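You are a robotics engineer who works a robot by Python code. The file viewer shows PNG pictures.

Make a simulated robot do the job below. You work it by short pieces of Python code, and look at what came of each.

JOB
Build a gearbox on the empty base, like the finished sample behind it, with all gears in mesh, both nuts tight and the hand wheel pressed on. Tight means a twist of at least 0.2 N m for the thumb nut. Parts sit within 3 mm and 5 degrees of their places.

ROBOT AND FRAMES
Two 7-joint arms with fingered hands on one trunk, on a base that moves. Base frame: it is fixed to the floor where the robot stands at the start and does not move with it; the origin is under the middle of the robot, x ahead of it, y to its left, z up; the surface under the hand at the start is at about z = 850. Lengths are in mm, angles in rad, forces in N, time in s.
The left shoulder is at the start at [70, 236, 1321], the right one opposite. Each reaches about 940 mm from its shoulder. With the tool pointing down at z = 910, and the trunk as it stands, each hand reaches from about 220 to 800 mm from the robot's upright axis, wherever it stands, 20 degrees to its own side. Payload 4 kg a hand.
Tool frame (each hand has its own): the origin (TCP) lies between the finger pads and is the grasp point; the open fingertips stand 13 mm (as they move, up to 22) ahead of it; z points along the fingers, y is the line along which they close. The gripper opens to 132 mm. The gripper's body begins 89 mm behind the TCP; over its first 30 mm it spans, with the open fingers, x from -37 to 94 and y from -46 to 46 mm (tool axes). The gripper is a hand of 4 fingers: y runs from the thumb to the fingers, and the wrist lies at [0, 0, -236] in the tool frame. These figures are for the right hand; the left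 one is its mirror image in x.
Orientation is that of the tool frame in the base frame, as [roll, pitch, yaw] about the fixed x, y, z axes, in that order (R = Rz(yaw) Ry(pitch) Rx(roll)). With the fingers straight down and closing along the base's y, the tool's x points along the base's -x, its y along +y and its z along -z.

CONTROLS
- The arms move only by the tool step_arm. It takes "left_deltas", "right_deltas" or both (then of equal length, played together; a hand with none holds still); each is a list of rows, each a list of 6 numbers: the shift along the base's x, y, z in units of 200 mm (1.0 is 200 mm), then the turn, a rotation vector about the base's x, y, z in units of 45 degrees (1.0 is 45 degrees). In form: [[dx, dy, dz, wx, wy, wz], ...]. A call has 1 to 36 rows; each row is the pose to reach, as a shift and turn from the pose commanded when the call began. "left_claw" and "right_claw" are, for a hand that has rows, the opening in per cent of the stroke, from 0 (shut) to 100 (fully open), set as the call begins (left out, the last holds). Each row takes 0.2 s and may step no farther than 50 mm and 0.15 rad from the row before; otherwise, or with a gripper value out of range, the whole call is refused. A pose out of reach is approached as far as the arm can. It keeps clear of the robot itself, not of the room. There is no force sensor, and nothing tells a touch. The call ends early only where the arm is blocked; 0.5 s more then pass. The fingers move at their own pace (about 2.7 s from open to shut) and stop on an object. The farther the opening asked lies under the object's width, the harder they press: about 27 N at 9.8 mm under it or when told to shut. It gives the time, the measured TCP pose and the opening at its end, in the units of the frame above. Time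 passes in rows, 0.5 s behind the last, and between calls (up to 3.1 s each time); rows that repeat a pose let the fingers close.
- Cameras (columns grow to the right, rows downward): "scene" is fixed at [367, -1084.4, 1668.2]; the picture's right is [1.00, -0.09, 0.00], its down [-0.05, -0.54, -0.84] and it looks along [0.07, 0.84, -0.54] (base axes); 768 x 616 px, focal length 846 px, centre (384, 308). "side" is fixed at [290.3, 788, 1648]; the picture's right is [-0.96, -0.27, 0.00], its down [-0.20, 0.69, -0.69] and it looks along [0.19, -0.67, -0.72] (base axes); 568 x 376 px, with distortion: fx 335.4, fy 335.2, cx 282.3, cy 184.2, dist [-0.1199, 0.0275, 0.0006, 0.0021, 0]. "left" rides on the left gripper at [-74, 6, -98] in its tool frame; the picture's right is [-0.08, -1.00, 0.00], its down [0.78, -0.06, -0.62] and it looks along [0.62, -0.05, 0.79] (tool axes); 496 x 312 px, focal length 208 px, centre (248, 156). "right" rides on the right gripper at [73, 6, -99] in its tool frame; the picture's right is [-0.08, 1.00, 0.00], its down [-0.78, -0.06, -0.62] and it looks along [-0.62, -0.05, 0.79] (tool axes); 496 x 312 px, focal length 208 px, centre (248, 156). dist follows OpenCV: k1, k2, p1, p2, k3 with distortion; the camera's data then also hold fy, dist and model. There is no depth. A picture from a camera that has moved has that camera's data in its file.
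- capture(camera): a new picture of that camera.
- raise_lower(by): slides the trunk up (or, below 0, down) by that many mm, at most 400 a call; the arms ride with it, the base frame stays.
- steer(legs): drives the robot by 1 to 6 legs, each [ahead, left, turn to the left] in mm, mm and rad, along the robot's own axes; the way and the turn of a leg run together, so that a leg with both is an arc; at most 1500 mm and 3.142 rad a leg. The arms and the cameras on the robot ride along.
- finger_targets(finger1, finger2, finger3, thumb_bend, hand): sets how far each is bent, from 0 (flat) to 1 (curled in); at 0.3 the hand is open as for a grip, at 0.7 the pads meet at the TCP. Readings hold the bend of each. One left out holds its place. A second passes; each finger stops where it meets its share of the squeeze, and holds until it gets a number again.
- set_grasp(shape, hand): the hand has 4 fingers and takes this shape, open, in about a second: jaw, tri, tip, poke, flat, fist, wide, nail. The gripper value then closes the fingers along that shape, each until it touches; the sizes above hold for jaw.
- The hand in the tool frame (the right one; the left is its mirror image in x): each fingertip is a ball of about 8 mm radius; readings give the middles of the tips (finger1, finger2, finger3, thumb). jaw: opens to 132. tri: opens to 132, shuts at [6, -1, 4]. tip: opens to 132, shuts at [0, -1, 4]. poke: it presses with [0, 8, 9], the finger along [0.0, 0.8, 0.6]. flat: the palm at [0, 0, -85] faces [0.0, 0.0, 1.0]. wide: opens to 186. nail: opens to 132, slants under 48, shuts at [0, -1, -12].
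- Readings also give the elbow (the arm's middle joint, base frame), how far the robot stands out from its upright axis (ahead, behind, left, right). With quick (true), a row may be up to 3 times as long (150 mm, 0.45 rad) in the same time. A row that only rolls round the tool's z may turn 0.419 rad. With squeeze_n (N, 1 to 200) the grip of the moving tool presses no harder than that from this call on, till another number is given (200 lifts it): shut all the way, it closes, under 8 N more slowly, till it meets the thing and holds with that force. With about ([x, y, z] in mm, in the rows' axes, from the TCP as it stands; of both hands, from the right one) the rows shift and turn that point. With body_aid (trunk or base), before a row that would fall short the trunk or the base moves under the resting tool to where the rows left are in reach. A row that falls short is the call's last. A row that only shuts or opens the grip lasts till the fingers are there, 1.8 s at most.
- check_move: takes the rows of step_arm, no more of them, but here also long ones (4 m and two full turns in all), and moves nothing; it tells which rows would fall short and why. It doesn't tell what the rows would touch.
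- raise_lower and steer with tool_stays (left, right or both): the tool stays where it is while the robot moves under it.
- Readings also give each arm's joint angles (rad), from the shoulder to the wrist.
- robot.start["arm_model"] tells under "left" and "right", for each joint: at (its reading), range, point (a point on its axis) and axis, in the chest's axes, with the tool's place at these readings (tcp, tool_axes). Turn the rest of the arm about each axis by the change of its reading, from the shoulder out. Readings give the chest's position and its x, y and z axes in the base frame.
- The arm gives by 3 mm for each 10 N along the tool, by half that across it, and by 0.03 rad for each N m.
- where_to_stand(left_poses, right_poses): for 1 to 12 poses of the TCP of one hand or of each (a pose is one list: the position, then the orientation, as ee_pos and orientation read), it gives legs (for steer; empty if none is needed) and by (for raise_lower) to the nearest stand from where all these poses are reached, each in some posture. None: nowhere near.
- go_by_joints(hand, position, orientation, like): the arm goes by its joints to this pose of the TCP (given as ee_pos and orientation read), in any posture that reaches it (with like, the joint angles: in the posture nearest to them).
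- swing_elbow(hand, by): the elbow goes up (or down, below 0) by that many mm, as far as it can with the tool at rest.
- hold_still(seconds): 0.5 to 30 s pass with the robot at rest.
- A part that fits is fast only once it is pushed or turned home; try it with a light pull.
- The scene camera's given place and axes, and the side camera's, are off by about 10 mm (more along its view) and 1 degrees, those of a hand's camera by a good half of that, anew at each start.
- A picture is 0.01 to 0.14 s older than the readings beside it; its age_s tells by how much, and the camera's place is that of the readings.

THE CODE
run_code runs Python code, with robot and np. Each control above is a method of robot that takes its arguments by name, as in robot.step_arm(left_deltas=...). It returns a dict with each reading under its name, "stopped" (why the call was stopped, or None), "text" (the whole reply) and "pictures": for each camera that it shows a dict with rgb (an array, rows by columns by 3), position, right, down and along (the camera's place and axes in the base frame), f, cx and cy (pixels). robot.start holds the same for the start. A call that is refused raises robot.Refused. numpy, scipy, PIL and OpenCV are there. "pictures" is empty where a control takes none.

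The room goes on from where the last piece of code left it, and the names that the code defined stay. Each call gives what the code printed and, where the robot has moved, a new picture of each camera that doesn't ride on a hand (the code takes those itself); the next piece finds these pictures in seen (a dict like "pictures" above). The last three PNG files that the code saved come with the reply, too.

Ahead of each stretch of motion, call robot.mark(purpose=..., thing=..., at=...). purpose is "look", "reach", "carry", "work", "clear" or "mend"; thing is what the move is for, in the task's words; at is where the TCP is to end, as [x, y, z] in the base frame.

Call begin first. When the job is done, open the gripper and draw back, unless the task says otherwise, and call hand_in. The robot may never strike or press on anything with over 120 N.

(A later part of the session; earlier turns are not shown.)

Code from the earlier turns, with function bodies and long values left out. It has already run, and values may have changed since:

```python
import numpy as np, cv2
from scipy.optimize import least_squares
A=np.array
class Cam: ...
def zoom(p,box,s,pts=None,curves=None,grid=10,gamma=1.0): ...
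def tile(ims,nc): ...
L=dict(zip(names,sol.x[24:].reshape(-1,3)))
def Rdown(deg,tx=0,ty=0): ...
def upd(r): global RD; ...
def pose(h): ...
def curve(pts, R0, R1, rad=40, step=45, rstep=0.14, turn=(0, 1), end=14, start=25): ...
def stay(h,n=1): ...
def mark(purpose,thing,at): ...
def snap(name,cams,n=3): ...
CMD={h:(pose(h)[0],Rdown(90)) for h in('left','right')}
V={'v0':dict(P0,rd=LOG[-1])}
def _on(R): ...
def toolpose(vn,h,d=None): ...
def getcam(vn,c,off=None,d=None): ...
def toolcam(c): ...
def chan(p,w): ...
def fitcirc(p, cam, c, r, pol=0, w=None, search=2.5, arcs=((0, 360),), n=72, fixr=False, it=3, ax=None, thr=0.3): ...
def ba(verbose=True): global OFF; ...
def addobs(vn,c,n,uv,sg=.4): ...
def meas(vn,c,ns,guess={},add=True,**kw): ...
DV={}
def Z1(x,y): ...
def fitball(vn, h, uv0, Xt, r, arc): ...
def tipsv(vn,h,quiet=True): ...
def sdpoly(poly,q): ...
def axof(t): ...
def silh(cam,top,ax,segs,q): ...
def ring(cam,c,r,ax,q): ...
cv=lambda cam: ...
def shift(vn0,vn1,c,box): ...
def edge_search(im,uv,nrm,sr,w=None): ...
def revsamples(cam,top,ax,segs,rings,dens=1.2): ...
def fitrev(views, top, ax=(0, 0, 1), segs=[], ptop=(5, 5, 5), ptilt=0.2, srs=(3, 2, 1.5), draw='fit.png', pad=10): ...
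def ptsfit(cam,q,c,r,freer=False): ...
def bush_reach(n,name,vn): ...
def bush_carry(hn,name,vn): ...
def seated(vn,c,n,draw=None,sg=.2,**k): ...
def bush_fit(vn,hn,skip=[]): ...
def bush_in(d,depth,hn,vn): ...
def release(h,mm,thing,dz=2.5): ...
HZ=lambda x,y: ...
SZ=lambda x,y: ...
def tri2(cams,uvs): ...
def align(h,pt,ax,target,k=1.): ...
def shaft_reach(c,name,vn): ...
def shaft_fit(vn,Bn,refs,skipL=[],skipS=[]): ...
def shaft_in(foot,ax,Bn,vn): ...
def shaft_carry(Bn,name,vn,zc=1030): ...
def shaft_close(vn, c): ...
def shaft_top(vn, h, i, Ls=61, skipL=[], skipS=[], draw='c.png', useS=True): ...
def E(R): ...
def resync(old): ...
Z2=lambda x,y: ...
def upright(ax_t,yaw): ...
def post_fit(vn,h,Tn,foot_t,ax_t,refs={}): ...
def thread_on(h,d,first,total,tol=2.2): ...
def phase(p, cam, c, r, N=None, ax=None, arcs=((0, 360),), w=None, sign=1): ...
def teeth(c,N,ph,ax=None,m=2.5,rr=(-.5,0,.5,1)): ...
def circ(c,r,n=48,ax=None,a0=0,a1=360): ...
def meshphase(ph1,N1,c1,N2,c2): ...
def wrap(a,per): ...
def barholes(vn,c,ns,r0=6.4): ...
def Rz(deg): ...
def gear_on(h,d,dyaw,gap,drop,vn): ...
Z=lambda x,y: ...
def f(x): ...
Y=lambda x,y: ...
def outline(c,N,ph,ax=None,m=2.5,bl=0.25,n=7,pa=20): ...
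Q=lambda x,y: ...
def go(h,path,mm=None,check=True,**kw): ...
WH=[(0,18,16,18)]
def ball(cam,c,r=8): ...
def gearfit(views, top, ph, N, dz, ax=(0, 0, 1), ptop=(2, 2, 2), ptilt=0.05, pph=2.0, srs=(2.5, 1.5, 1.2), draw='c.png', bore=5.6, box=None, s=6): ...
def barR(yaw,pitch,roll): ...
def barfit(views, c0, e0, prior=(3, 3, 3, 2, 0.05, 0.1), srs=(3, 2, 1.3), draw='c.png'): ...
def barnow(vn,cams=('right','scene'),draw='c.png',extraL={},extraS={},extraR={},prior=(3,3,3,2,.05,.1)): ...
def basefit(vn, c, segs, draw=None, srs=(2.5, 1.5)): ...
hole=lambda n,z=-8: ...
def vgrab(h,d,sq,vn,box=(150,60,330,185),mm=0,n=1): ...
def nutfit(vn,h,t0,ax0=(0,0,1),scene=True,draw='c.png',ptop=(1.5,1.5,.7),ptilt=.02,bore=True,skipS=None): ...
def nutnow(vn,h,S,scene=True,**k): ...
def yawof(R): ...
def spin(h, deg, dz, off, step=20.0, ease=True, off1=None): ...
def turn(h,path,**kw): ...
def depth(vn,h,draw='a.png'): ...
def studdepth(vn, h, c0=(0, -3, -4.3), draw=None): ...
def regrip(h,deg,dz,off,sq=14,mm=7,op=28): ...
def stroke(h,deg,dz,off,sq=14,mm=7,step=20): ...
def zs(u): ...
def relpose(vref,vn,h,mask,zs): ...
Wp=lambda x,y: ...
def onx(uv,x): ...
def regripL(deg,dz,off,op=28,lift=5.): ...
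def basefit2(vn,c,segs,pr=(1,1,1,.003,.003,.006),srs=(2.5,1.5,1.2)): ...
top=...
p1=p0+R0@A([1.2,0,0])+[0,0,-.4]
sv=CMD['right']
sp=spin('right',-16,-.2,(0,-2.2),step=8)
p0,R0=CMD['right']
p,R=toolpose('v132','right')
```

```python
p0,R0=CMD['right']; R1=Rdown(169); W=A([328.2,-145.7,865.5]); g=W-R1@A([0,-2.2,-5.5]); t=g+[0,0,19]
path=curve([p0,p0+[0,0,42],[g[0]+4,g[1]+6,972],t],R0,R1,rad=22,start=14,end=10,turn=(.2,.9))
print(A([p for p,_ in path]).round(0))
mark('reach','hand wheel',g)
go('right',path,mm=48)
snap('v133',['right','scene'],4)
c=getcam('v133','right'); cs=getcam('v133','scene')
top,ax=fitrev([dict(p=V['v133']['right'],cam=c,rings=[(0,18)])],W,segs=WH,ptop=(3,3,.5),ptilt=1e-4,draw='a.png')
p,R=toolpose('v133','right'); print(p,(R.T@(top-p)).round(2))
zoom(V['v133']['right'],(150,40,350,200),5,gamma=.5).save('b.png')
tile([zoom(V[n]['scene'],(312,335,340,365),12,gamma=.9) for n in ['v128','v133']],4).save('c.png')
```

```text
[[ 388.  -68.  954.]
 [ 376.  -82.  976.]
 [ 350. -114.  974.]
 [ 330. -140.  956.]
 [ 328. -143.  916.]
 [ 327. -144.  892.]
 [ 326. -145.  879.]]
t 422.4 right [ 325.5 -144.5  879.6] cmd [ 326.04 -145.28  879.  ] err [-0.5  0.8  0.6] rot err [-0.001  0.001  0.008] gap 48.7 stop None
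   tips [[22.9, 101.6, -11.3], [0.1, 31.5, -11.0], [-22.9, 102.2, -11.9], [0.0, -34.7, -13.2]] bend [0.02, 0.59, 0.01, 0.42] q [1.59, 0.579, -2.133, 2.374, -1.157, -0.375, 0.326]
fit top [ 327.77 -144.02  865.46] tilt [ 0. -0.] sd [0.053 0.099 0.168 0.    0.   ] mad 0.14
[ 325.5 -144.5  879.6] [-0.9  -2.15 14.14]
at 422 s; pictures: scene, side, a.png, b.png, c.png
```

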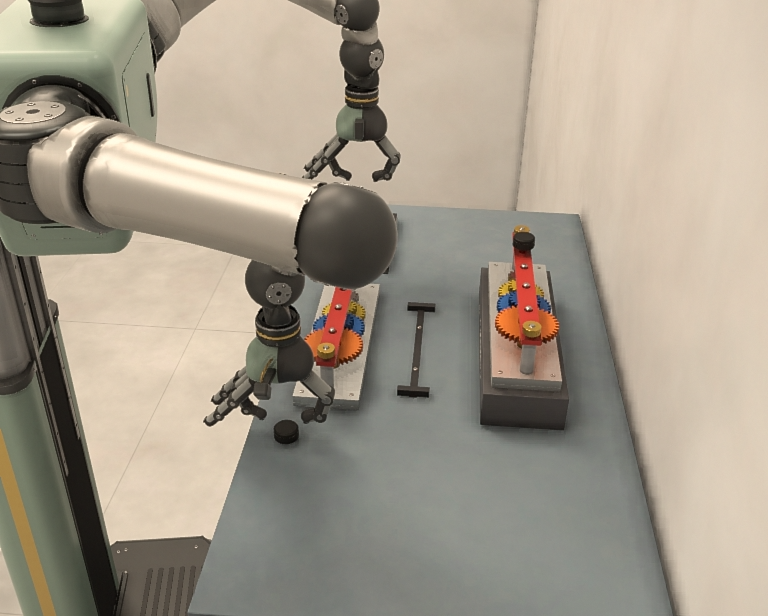

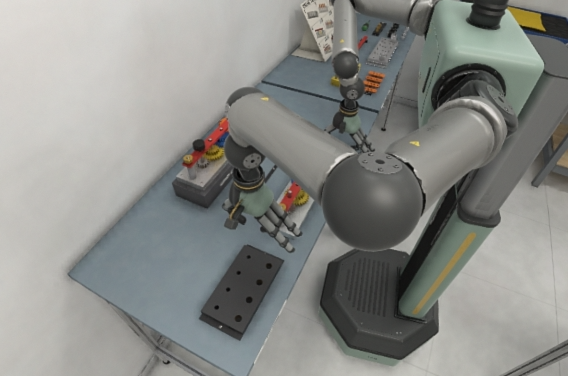

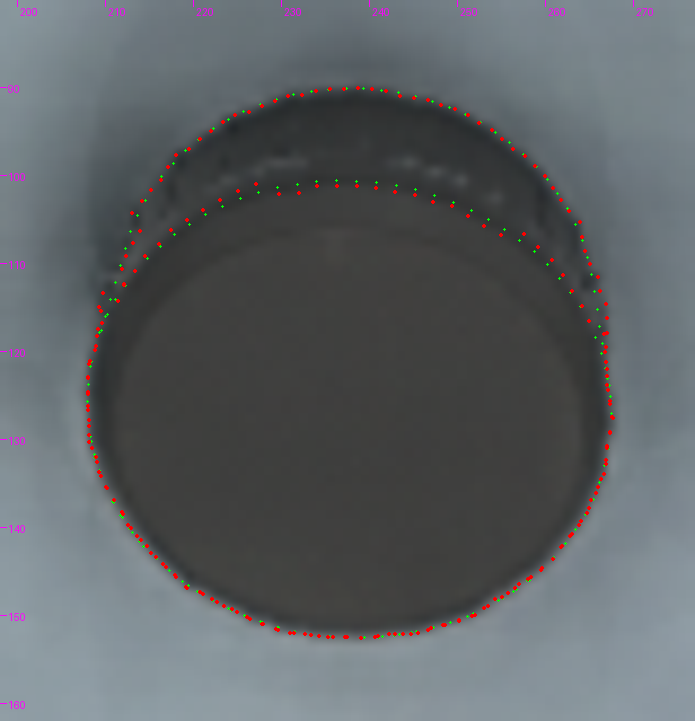

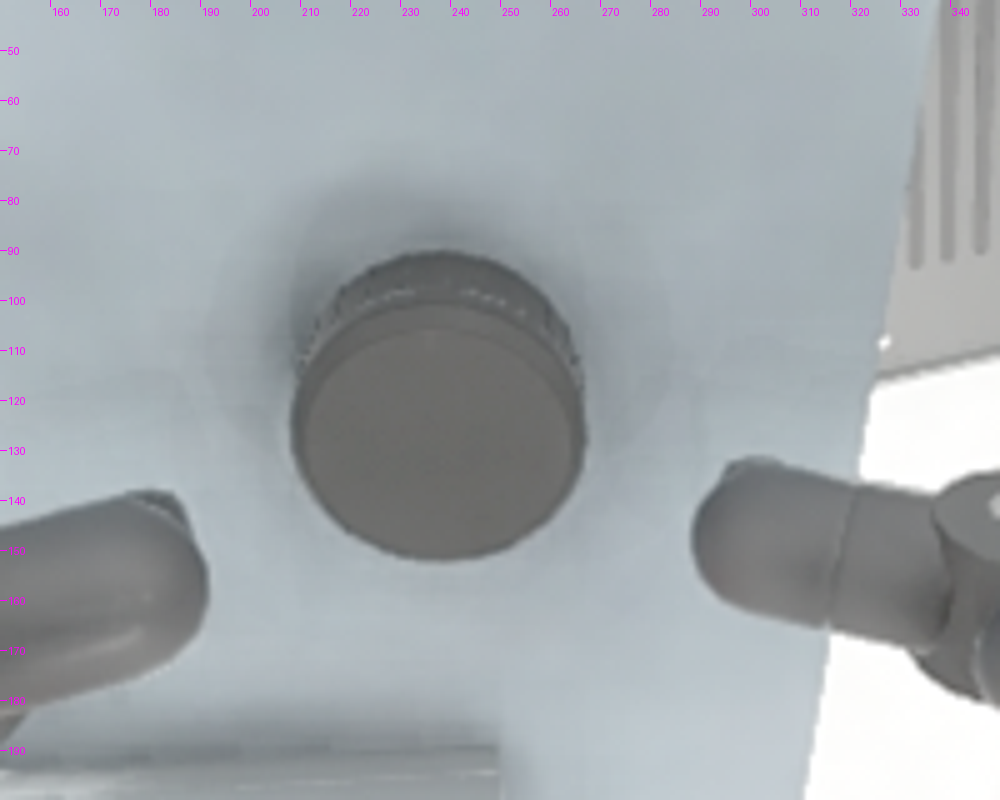

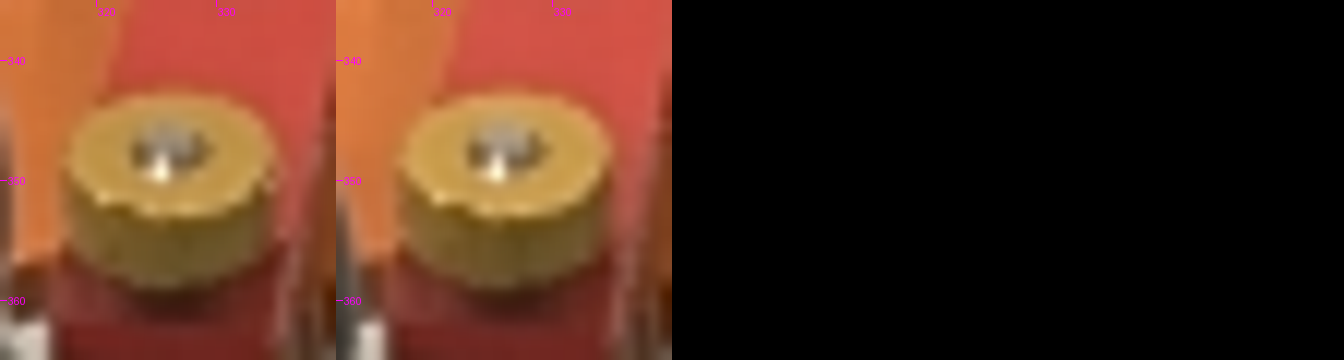

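```python
Rm=CMD['right'][1]
d=(top-p)-Rm@A([0,-2.2,-6.2]); print(d)
p0,R0=CMD['right']; t=p0+d
mark('reach','hand wheel',t)
go('right',[(p0+d*[1,1,.5],R0),(p0+d*[1,1,.85],R0),(t,R0)])
go('right',stay('right',1),mm=0,squeeze_n=16,check=False)
v=snap('v134',['right','scene'],3); u=getcam('v134','scene').proj(pose('right')[0])
zoom(v['right'],(150,70,330,200),6,gamma=.5).save('a.png'); zoom(v['scene'],(u[0]-45,u[1]-35,u[0]+45,u[1]+35),10,gamma=.7).save('b.png')
```

```text
[  0.108   0.902 -20.341]
t 423.6 right [ 325.9 -144.   857.9] cmd [ 326.15 -144.38  858.66] err [-0.2  0.4 -0.8] rot err [-0.001  0.001  0.004] gap 48.7 stop None
   tips [[22.9, 101.6, -11.3], [0.1, 31.5, -11.0], [-22.9, 102.2, -11.9], [0.0, -34.7, -13.2]] bend [0.02, 0.59, 0.01, 0.42] q [1.541, 0.572, -2.15, 2.327, -1.131, -0.417, 0.284]
t 425.1 right [ 326.2 -144.   859.2] cmd [ 326.15 -144.38  858.66] err [0.1 0.4 0.5] rot err [-0.001  0.001  0.004] gap 29.9 stop None
   tips [[23.2, 97.2, -8.8], [-0.4, 21.1, -10.4], [-23.5, 96.5, -7.3], [0.3, -26.4, -12.3]] bend [0.06, 0.67, 0.07, 0.5] q [1.543, 0.572, -2.15, 2.328, -1.131, -0.415, 0.286]
at 425 s; pictures: scene, side, a.png, b.png
```

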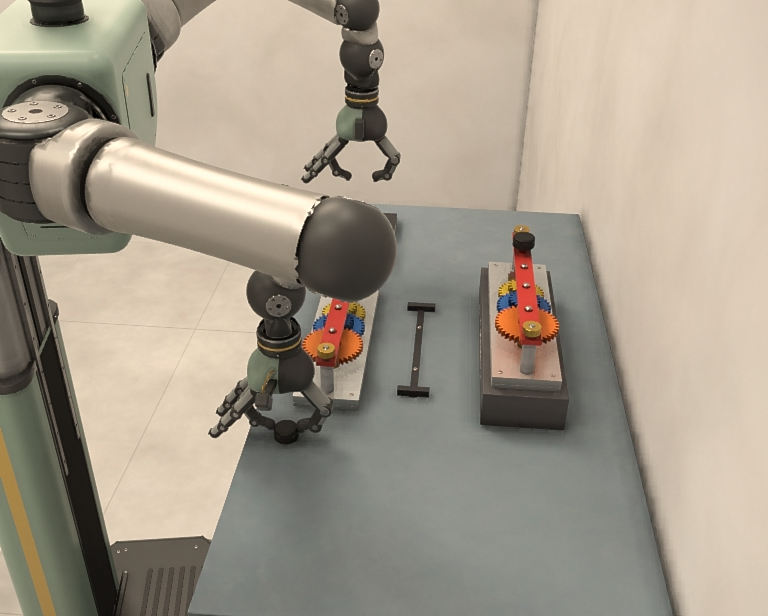

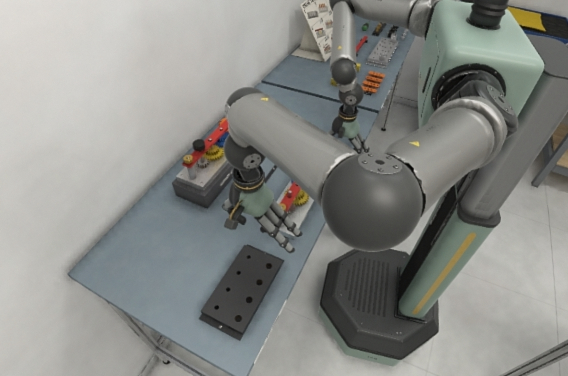

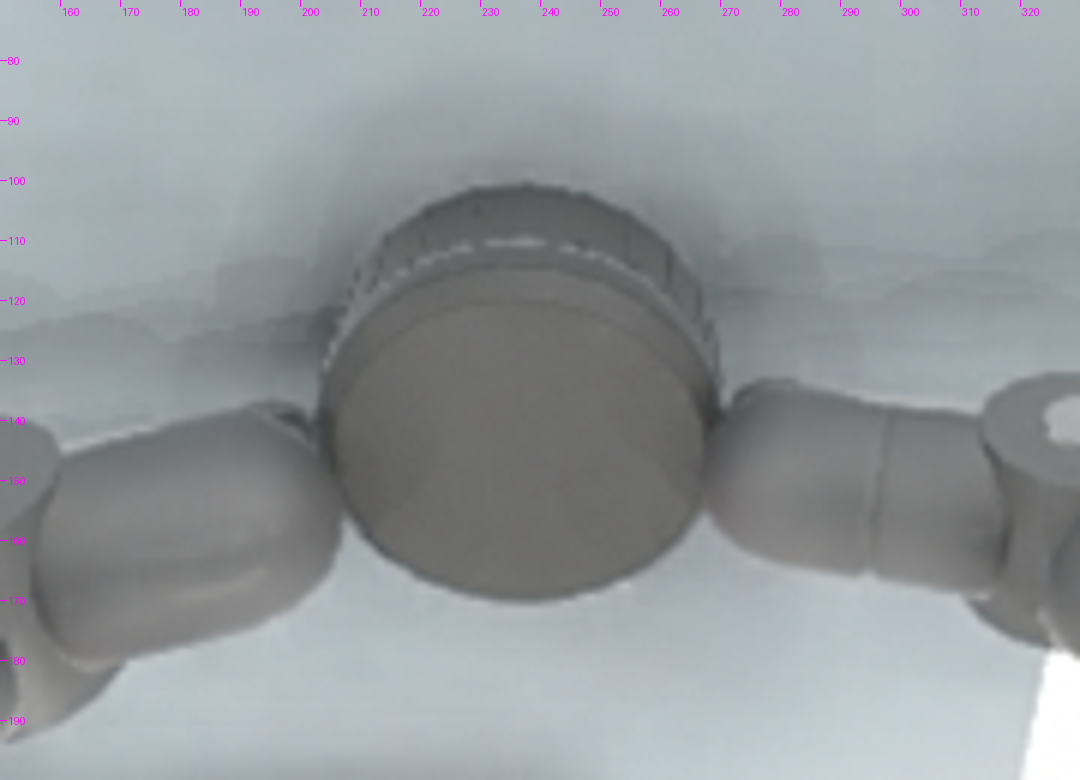

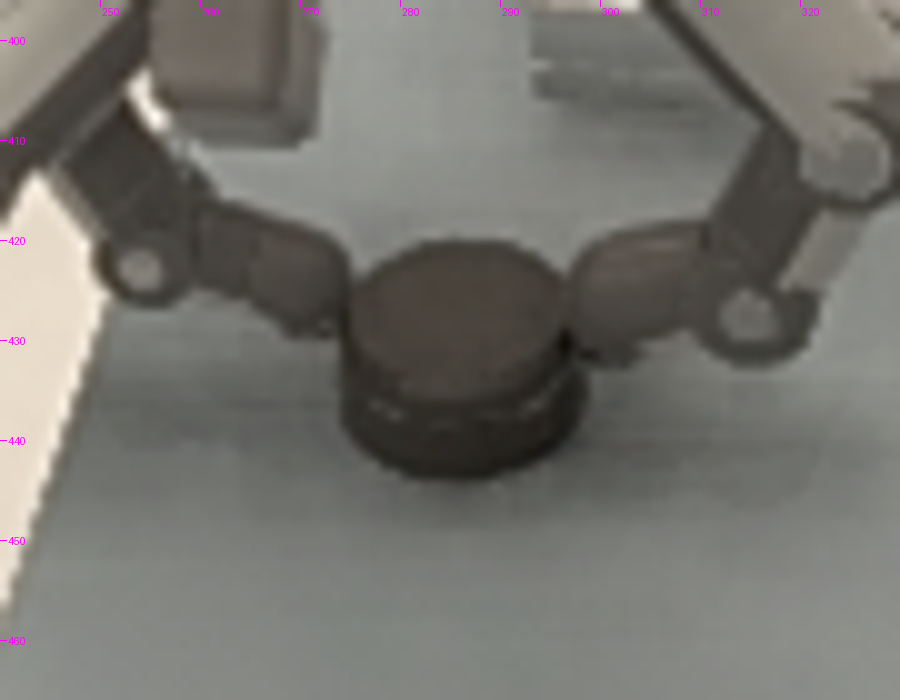

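```python
p0,R0=CMD['right']
mark('carry','hand wheel',[433.6,175.1,955.5])
go('right',[(p0+[0,0,z],R0) for z in(4,12,20,30)])
v=snap('v135',['right','scene'],4); u=getcam('v135','scene').proj(pose('right')[0])
p,R=toolpose('v135','right')
top,ax=fitrev([dict(p=v['right'],cam=getcam('v135','right'),rings=[(0,18)],skip=[(0,135,209,175),(265,130,500,170)])],p+R@A([0,-2.5,-6]),segs=WH,ptop=(2,2,1.5),ptilt=.1,draw='c.png')
print('in tool',(R.T@(top-p)).round(2),(R.T@ax).round(3))
tile([zoom(V[n]['right'],(180,90,295,185),6,gamma=.5) for n in('v134','v135')],2).save('a.png'); zoom(v['scene'],(u[0]-45,u[1]-35,u[0]+45,u[1]+35),10,gamma=.7).save('b.png')
```

```text
t 426.4 right [ 324.6 -144.9  888.3] cmd [ 326.15 -144.38  888.66] err [-1.5 -0.5 -0.4] rot err [0.    0.001 0.008] gap 26.8 stop None
   tips [[22.7, 87.6, -0.8], [-0.2, 21.1, -9.9], [-23.4, 87.1, -1.3], [-0.6, -25.3, -11.3]] bend [0.16, 0.67, 0.16, 0.5] q [1.599, 0.579, -2.128, 2.382, -1.164, -0.367, 0.337]
fit top [ 327.03 -145.61  893.21] tilt [0.09  0.092] sd [0.11  0.122 0.236 0.008 0.008] mad 0.32
in tool [ 0.25 -2.52 -4.91] [-0.106 -0.071 -0.992]
at 426 s; pictures: scene, side, c.png, a.png, b.png
```

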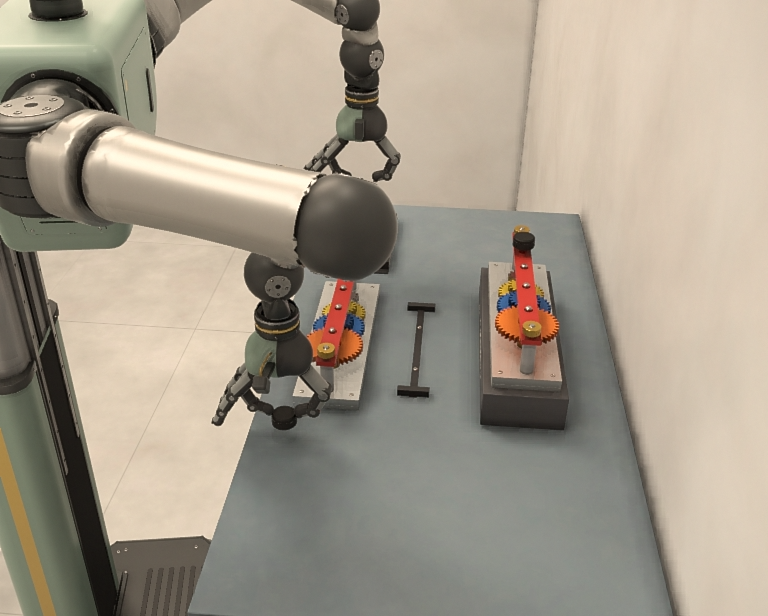

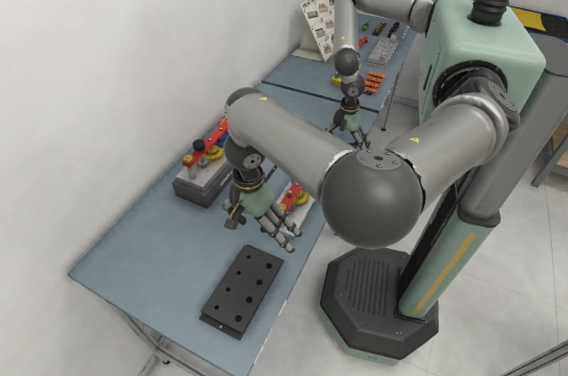

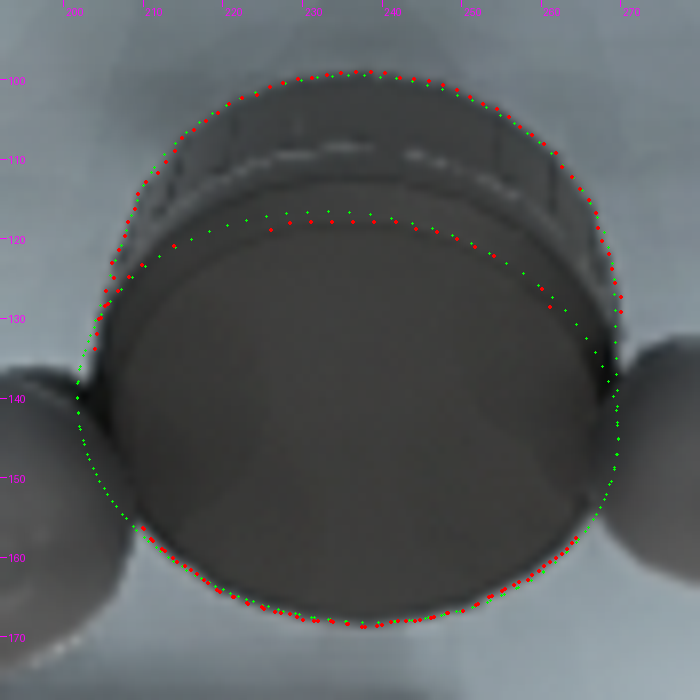

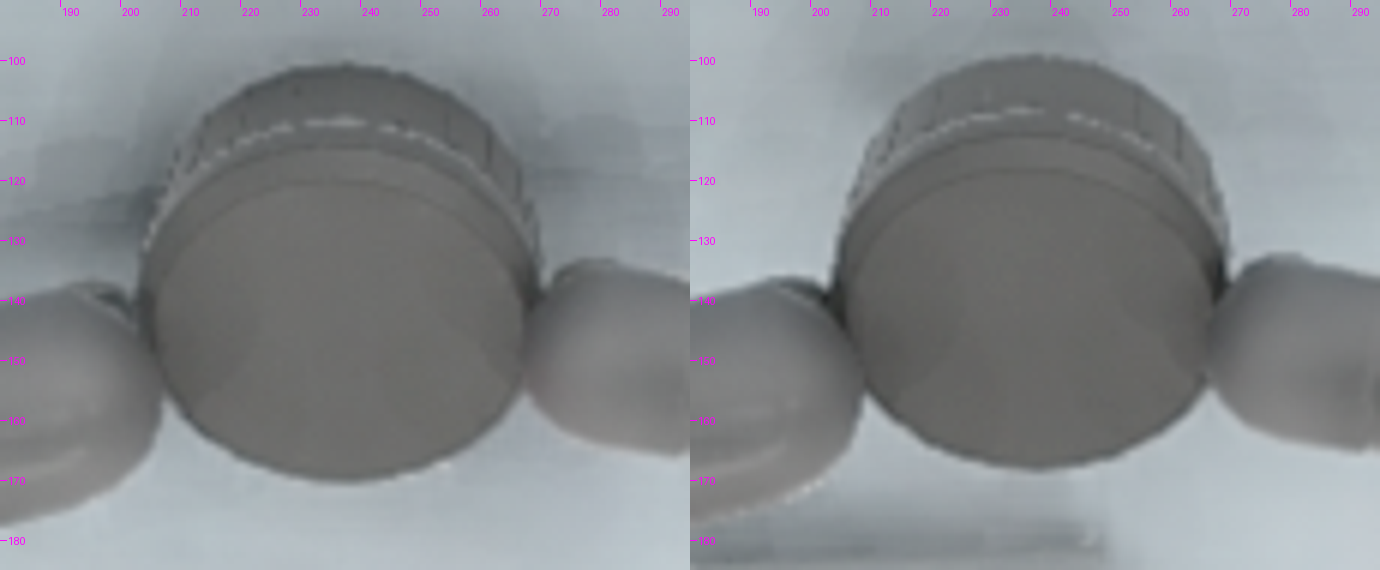

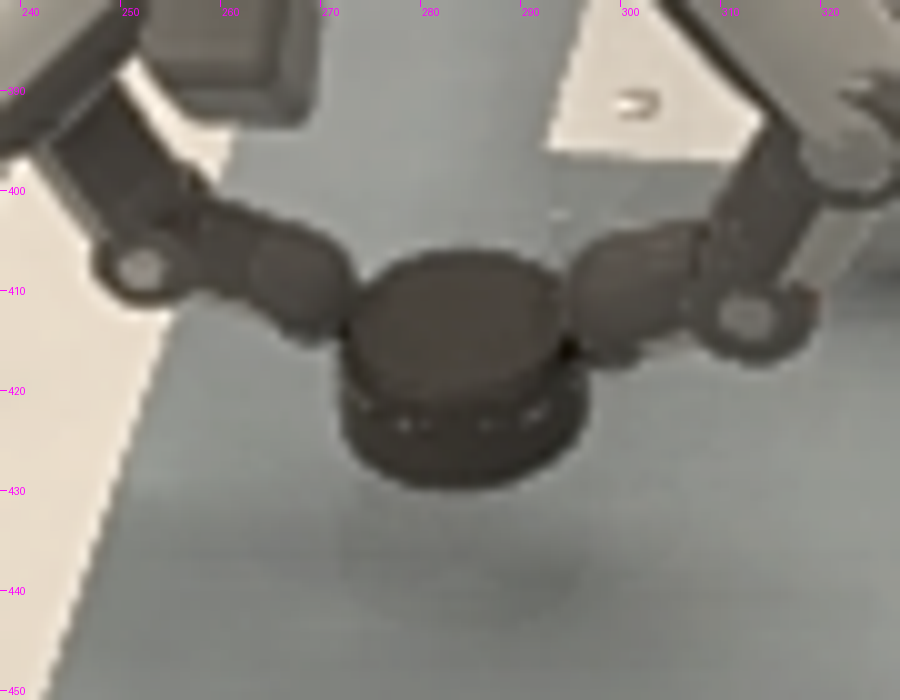

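```python
v=snap('v136',['right','scene'],4)
print(V['v135']['rd']['time'],V['v136']['rd']['time'],RD['right_finger_gap'],RD['right_fingertips'])
def ringpts(pic,cam,c,r,ax,arcs,sr,sign=0,n=120):
    P=circ(c,r,n) if ax is None else None
    return P
def wheelres(x,data,shape):
    pass
F=np.diag([1,-1,-1.]); tc=toolcam('right'); camT=Cam(V['v0']['right'],R=F@tc.R,t=F@tc.t)
def ring3(c,ax,r,h,ang):
    ax=A(ax,float)/np.linalg.norm(ax); e1=np.cross([0,1,0],ax); e1/=np.linalg.norm(e1); e2=np.cross(ax,e1); a=np.radians(ang)
    return c+ax*h+r*(np.cos(a)[:,None]*e1+np.sin(a)[:,None]*e2)
for n in('v134','v135','v136'):
    im=V[n]['right']['f32'].mean(2); col=im[92:176,234:239].mean(1); gr=np.gradient(col)
    print(n,[(round(92+i+.5+ (abs(gr[i-1])-abs(gr[i+1]))/(2*(abs(gr[i-1])-2*abs(gr[i])+abs(gr[i+1]))),2),round(gr[i],1)) for i in range(1,len(gr)-1) if abs(gr[i])>1.2 and abs(gr[i])>=abs(gr[i-1]) and abs(gr[i])>abs(gr[i+1])])
tile([zoom(V[n]['right'],(185,115,225,165),14,gamma=.45) for n in('v134','v136')]+[zoom(V[n]['right'],(252,115,292,165),14,gamma=.45) for n in('v134','v136')],2).save('a.png')
```

```text
426.4 426.4 26.8 [[22.7, 87.6, -0.8], [-0.2, 21.1, -9.9], [-23.4, 87.1, -1.3], [-0.6, -25.3, -11.3]]
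v134 [(np.float32(93.02), np.float32(-2.8)), (np.float32(96.35), np.float32(-4.9)), (np.float32(100.55), np.float32(-22.2)), (np.float32(103.83), np.float32(1.7)), (np.float32(109.41), np.float32(15.4)), (np.float32(111.51), np.float32(-14.2)), (np.float32(115.23), np.float32(4.9)), (np.float32(119.43), np.float32(-2.4)), (np.float32(121.53), np.float32(1.9)), (np.float32(170.62), np.float32(41.0))]
v135 [(np.float32(93.38), np.float32(-2.8)), (np.float32(96.56), np.float32(2.1)), (np.float32(99.23), np.float32(-20.7)), (np.float32(107.53), np.float32(10.1)), (np.float32(109.53), np.float32(-10.3)), (np.float32(111.3), np.float32(-3.1)), (np.float32(113.38), np.float32(5.0)), (np.float32(117.56), np.float32(-3.3)), (np.float32(119.42), np.float32(2.4)), (np.float32(168.47), np.float32(35.3)), (np.float32(174.7), np.float32(-3.6))]
v136 [(np.float32(93.37), np.float32(-2.5)), (np.float32(96.52), np.float32(1.8)), (np.float32(99.24), np.float32(-19.9)), (np.float32(107.53), np.float32(9.8)), (np.float32(109.53), np.float32(-9.9)), (np.float32(111.32), np.float32(-3.1)), (np.float32(113.37), np.float32(4.8)), (np.float32(117.56), np.float32(-3.4)), (np.float32(119.44), np.float32(2.2)), (np.float32(168.46), np.float32(34.0)), (np.float32(174.59), np.float32(-3.4))]
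at 426 s; pictures: a.png
```

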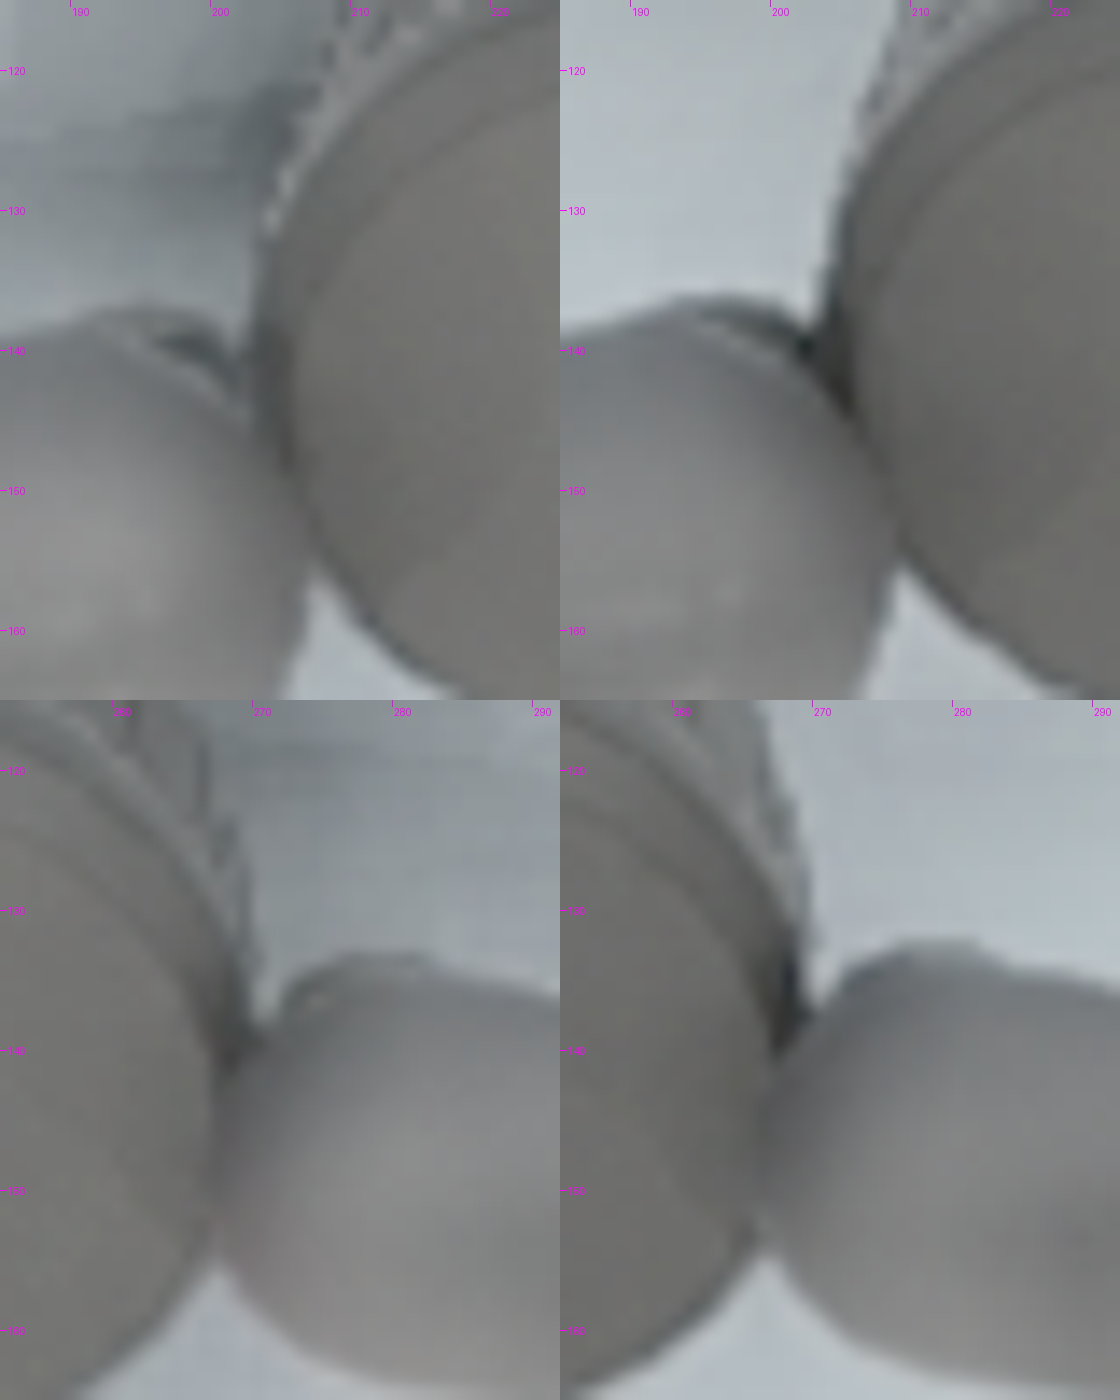

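```python
p0,R0=CMD['right']; T1=A([435.8,174.7,957.5]); t=T1-R0@A([0,-2.5,0]); t[2]=1019
path=curve([p0,[330,-135,938],[354,-78,995],[415,110,1030],t],R0,R0,rad=40,step=40,start=14,end=12)
print(A([p for p,_ in path]).round(0))
mark('carry','hand wheel',[t[0],t[1],957])
go('right',path)
v=snap('v137',['right','left','scene'],4)
c=getcam('v137','right'); E=[c.proj(np.linspace(L[a],L[b],41)) for a,b in(('cNL','cFL'),('cFR','cFL'),('cNR','cNL'))]
zoom(v['right'],(130,0,350,240),4.5,gamma=.7,curves=E+[c.proj(circ(T1,4,16))]).save('a.png')
c=getcam('v137','left'); zoom(v['left'],(170,120,300,290),6,gamma=.8,curves=[c.proj(circ(T1,4,10))]).save('b.png')
u=getcam('v137','scene').proj(T1); zoom(v['scene'],(u[0]-50,u[1]-60,u[0]+50,u[1]+30),9,gamma=.7).save('c.png')
```

```text
[[ 328. -141.  907.]
 [ 333. -129.  938.]
 [ 342. -107.  966.]
 [ 353.  -78.  988.]
 [ 365.  -45. 1001.]
 [ 376.  -10. 1008.]
 [ 387.   25. 1014.]
 [ 399.   60. 1021.]
 [ 410.   95. 1026.]
 [ 421.  131. 1026.]
 [ 429.  160. 1022.]
 [ 433.  175. 1019.]]
t 429.4 right [ 433.8  174.8 1019.6] cmd [ 433.35  175.18 1019.  ] err [ 0.5 -0.4  0.6] rot err [-0.003  0.001  0.006] gap 26.0 stop None
   tips [[23.1, 78.0, 2.4], [-0.2, 21.1, -9.9], [-22.6, 77.6, 3.2], [-0.6, -25.3, -11.3]] bend [0.26, 0.67, 0.26, 0.5] q [1.885, -0.274, -1.848, 1.513, -1.225, 0.321, 0.415]
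at 429 s; pictures: scene, side, a.png, b.png, c.png
```

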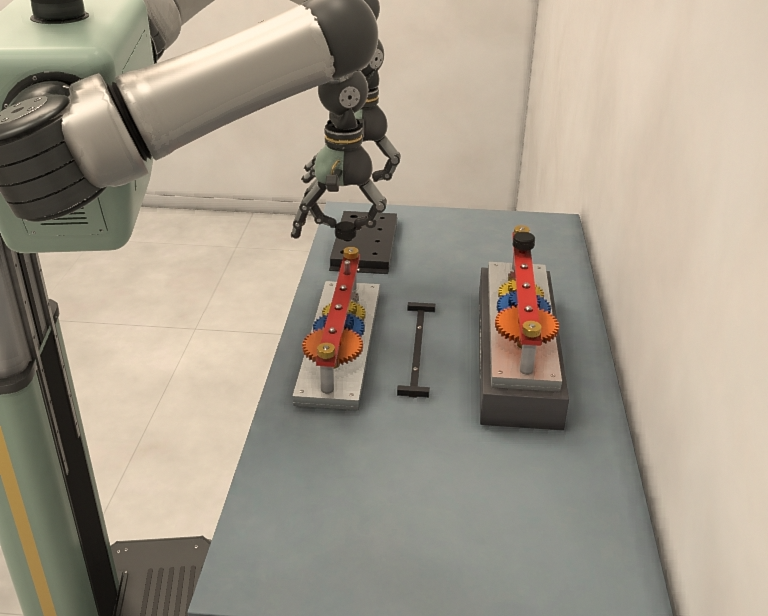

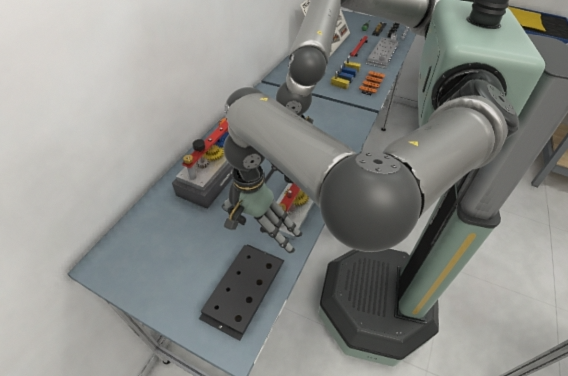

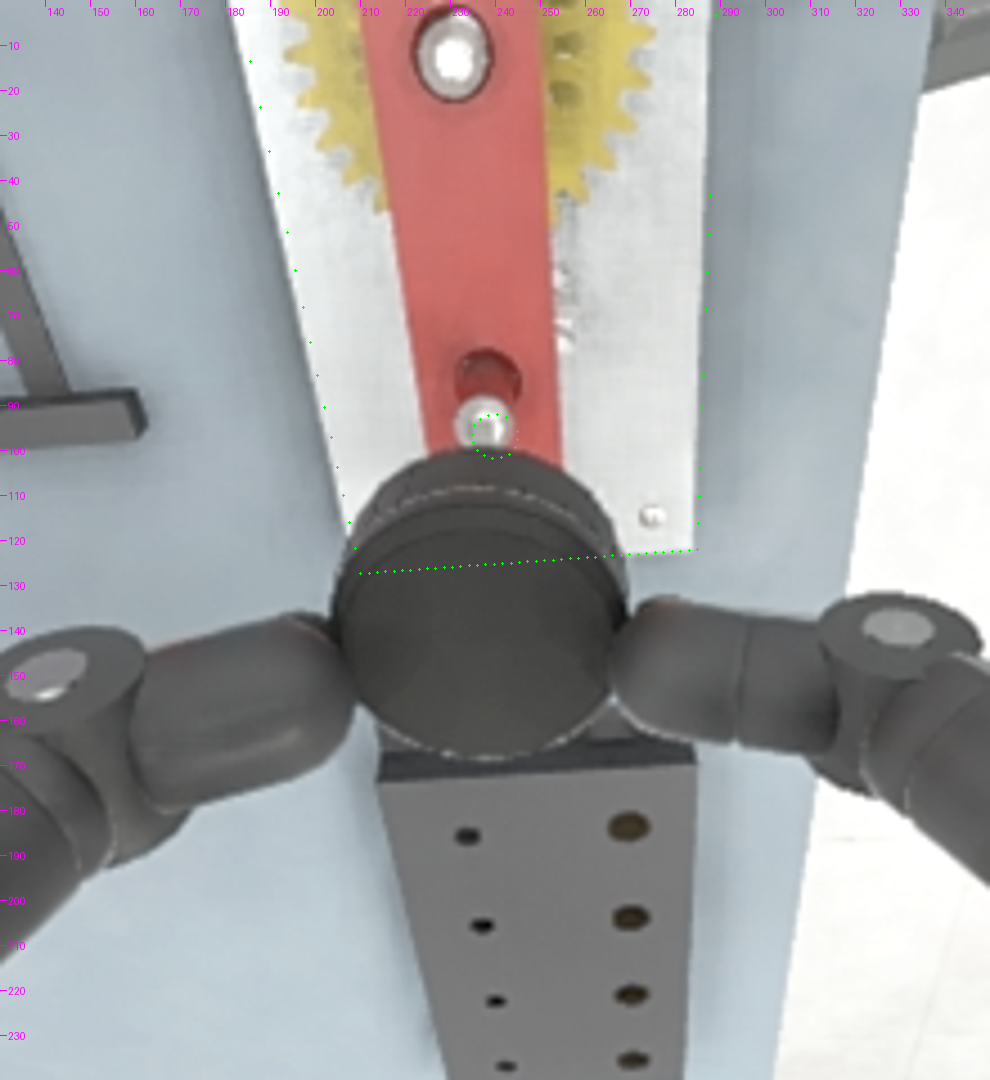

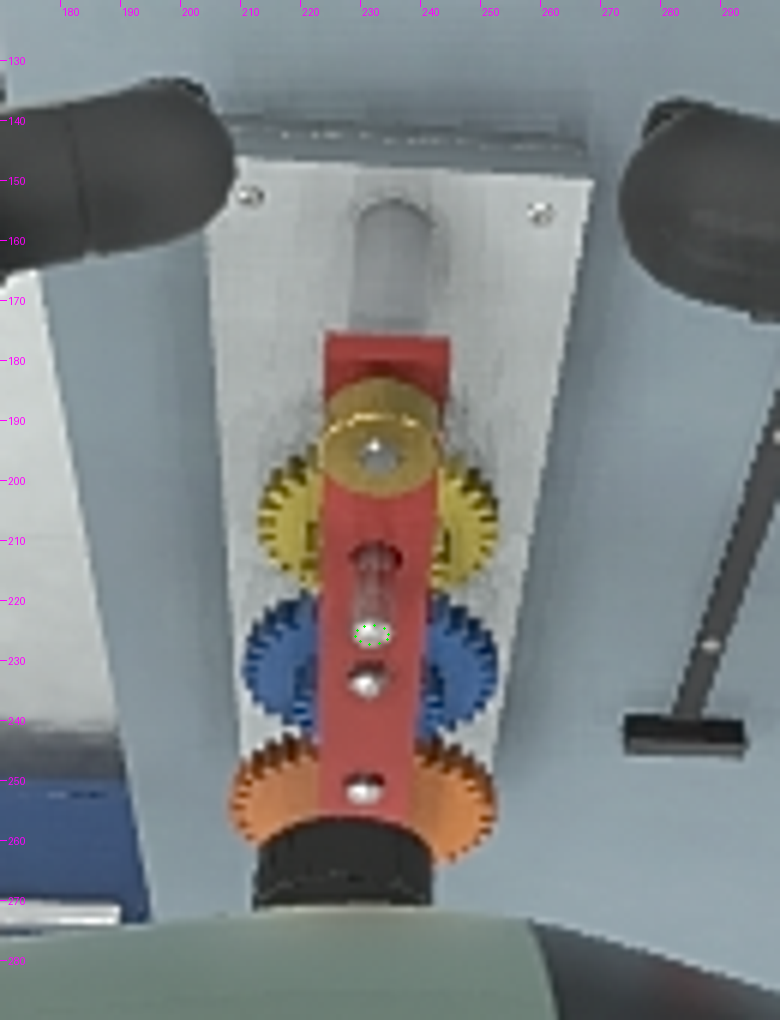

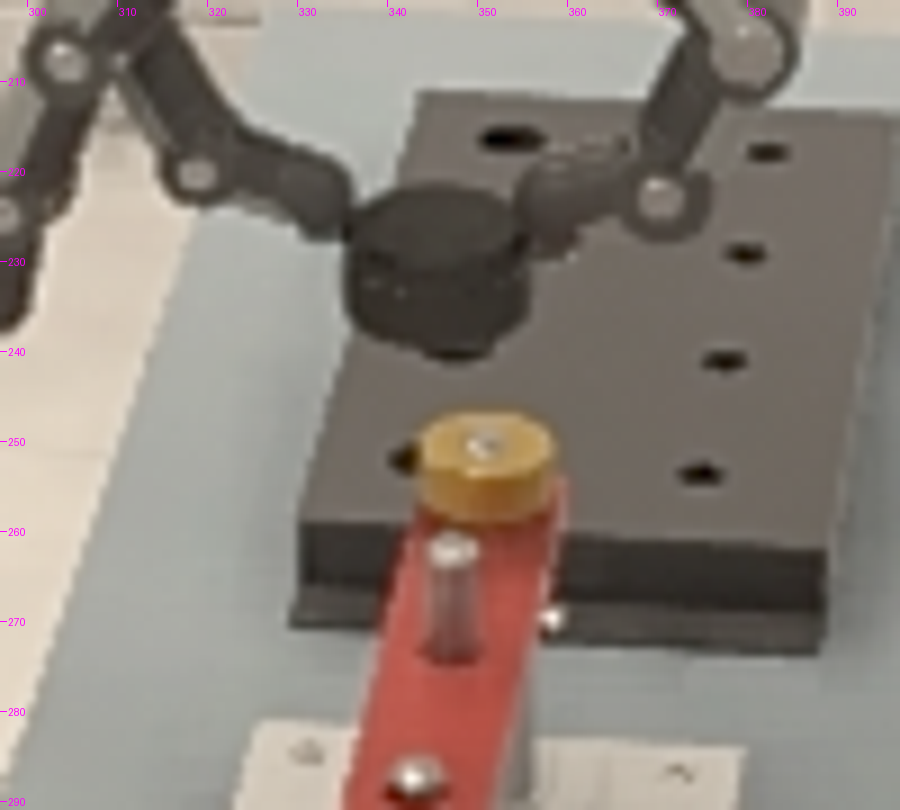

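```python
basefit2('v137','right',[('cNL','cFL',.02,.17),('cNL','cNR',.005,.35),('cFL','cFR',.04,.36)],srs=(3.5,2.5,1.5,1.2),pr=(1,1,1,.002,.002,.006))
basefit2('v137','left',[('cNL','cFL',.1,.98),('cNL','cNR',.09,.5),('cFL','cFR',.01,.5)],srs=(2.5,1.5,1.2),pr=(1,1,1,.002,.002,.006))
basefit2('v121','left',[('cNL','cFL',.02,.98),('cNL','cNR',.01,.25)],srs=(3.5,2.5,1.5,1.2),pr=(1,1,1,.002,.002,.006))
ims=[]
for n,c in(('v137','right'),('v137','left'),('v121','left'),('v124','left'),('v126','left'),('v125','left')):
    cam=getcam(n,c); u=cam.proj(T1); ims.append(zoom(V[n][c],(u[0]-16,u[1]-22,u[0]+16,u[1]+12),14,gamma=1.1,curves=[cam.proj(circ(T1,4,16)),cam.proj(circ(T1-[0,0,1],5,20))]))
tile(ims,3).save('a.png')
```

```text
(vn, h, i, Ls=61, skipL=[], skipS=[], draw='c.png', useS=True)
(p, cam, c, r, pol=0, w=None, search=2.5, arcs=((0, 360),), n=72, fixr=False, it=3, ax=None, thr=0.3)
v137 d [-1.47  0.17 -0.05] [0.3 0.9 0.9] mad 0.1 246
v137 d [0.79 1.01 0.42] [ 0.2 -0.2 -1. ] mad 0.15 399
v121 d [ 0.06  0.07 -0.01] [ 0.  -0.  -0.1] mad 0.09 181
at 429 s; pictures: a.png
```

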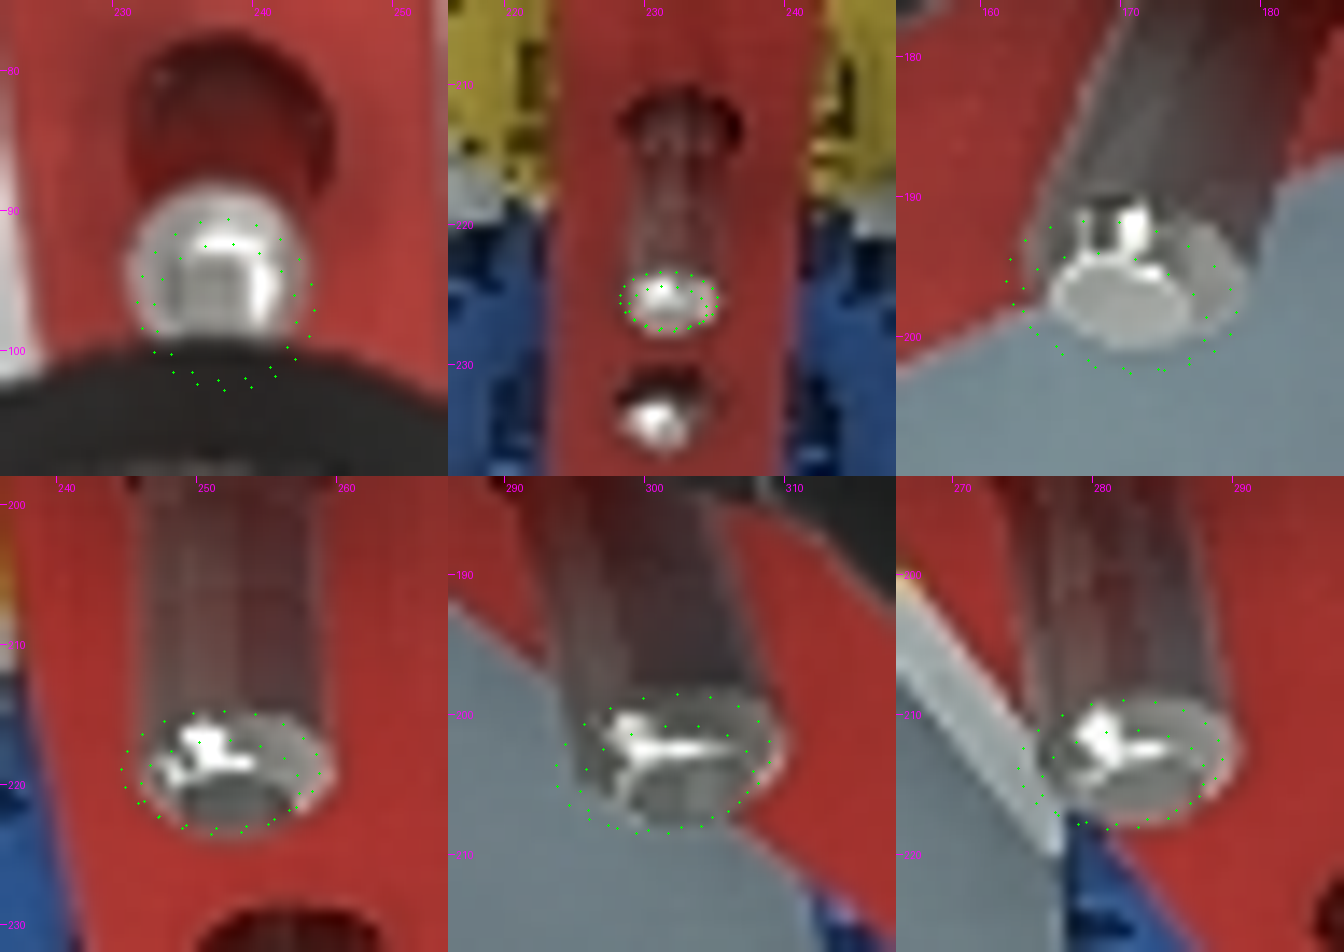

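```python
obs=[('v137','right',(237.1,96.3)),('v121','left',(170.0,197.8)),('v124','left',(252.9,221.8)),('v126','left',(302.3,205.6)),('v125','left',(283.1,215.3)),('v137','left',(231.8,226.3))]
so=least_squares(lambda X:np.concatenate([getcam(n,c).proj(X)-u for n,c,u in obs]),T1); print(so.x,so.fun.round(1))
SH=[(0,3,3,5),(3,5,18,5)]
vs=[dict(p=V[n][c],cam=getcam(n,c),**({'skip':[(200,98,280,200)],'rings':[(3,5,[(0,360)])]} if c=='right' else {})) for n,c,u in obs[:5]]
Tt,_=fitrev(vs,so.x,segs=SH,ptop=(1,1,1),ptilt=1e-3,srs=(1.5,1.2),draw='a.png')
p,R=toolpose('v137','right'); print('tool',p.round(2),'cmd diff',(p-CMD['right'][0]).round(2),'R tilt',R[:,2].round(4))
# wheel in the tool frame (z flipped up), upright reference from the table picture
def wheelfit(n,c0,ptilt=1e-4,draw=None,pz=1.5):
    return fitrev([dict(p=V[n]['right'],cam=camT,rings=[(0,18)],skip=[(0,134,211,160),(263,128,500,160),(212,106,262,135)])],F@A(c0,float),segs=WH,ptop=(1,1,pz),ptilt=ptilt,srs=(1.5,1.2),draw=draw)
for n,c0 in(('v134',(0,-2.3,-6.5)),('v136',(0,-2.3,-4.6)),('v137',(0,-2.3,-4.6))):
    w,a=wheelfit(n,c0); w2,a2=wheelfit(n,c0,.05,draw='b.png' if n=='v136' else None)
```

```text
[436.011 173.974 957.46 ] [ 0.5  0.3 -0.7  1.3 -0.6 -1.   0.4 -0.6 -0.1 -0.2  0.2  0.1]
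fit top [436.12 173.62 957.47] tilt [ 0. -0.] sd [0.039 0.069 0.087 0.001 0.001] mad 0.22
tool [ 432.33  174.97 1019.55] cmd diff [-1.01 -0.21  0.55] R tilt [-0.002 -0.003 -1.   ]
fit top [0.46 2.06 5.36] tilt [0. 0.] sd [0.128 0.071 0.175 0.    0.   ] mad 0.11
fit top [0.48 2.1  5.22] tilt [0.011 0.006] sd [0.139 0.13  0.224 0.013 0.011] mad 0.11
fit top [0.73 1.93 3.85] tilt [0. 0.] sd [0.117 0.063 0.17  0.    0.   ] mad 0.12
fit top [0.66 2.03 3.9 ] tilt [-0.008  0.01 ] sd [0.135 0.115 0.225 0.014 0.01 ] mad 0.11
fit top [1.03 1.87 4.73] tilt [0. 0.] sd [0.114 0.061 0.171 0.    0.   ] mad 0.12
fit top [1.04 1.98 4.57] tilt [0.009 0.01 ] sd [0.123 0.092 0.217 0.012 0.008] mad 0.13
at 429 s; pictures: b.png
```

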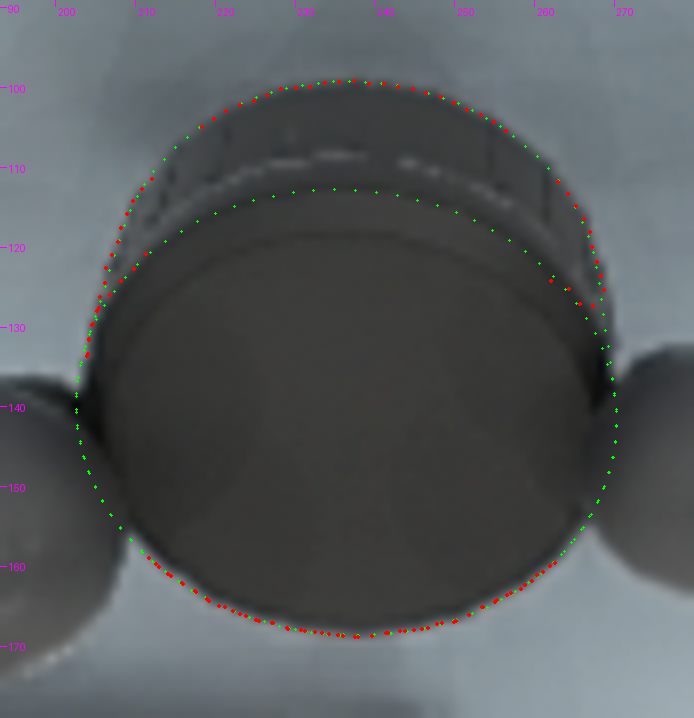

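```python
T1=A([436.1,173.75,957.5]); WT=A([0.8,-1.95,-4.0])
p0,R0=CMD['right']; want=T1-R@(WT+[0,0,16])+[0,0,3]; d=want-p; t=p0+d; print(d,t)
go('right',[(p0+d*[.6,.6,.3],R0),(p0+d*[1,1,.7],R0),(p0+d*[1,1,.92],R0),(t,R0)])
v=snap('v138',['right','left','scene'],4)
c=getcam('v138','right'); E=[c.proj(np.linspace(L[a],L[b],41)) for a,b in(('cNL','cFL'),('cFR','cFL'),('cNR','cNL'))]
zoom(v['right'],(130,0,350,240),4.5,gamma=.7,curves=E).save('a.png')
DV[('v138','left')]=DV[('v137','left')].copy()
c=getcam('v138','left'); zoom(v['left'],(195,175,270,265),11,gamma=.7,curves=[c.proj(circ(T1+[0,0,3],18,40)),c.proj(circ(T1+[0,0,19],18,40))]).save('b.png')
u=getcam('v138','scene').proj(T1); zoom(v['scene'],(u[0]-35,u[1]-35,u[0]+35,u[1]+25),13,gamma=.7).save('c.png')
```

```text
[  2.021  -0.041 -47.046] [435.367 175.136 971.954]
t 430.5 right [434.7 174.9 970.3] cmd [435.37 175.14 971.95] err [-0.7 -0.2 -1.7] rot err [-0.003  0.001  0.006] gap 26.0 stop None
   tips [[23.1, 78.0, 2.4], [-0.2, 21.1, -9.9], [-22.6, 77.6, 3.2], [-0.6, -25.3, -11.3]] bend [0.26, 0.67, 0.26, 0.5] q [1.812, -0.3, -1.932, 1.478, -1.159, 0.265, 0.408]
at 431 s; pictures: scene, side, a.png, b.png, c.png
```

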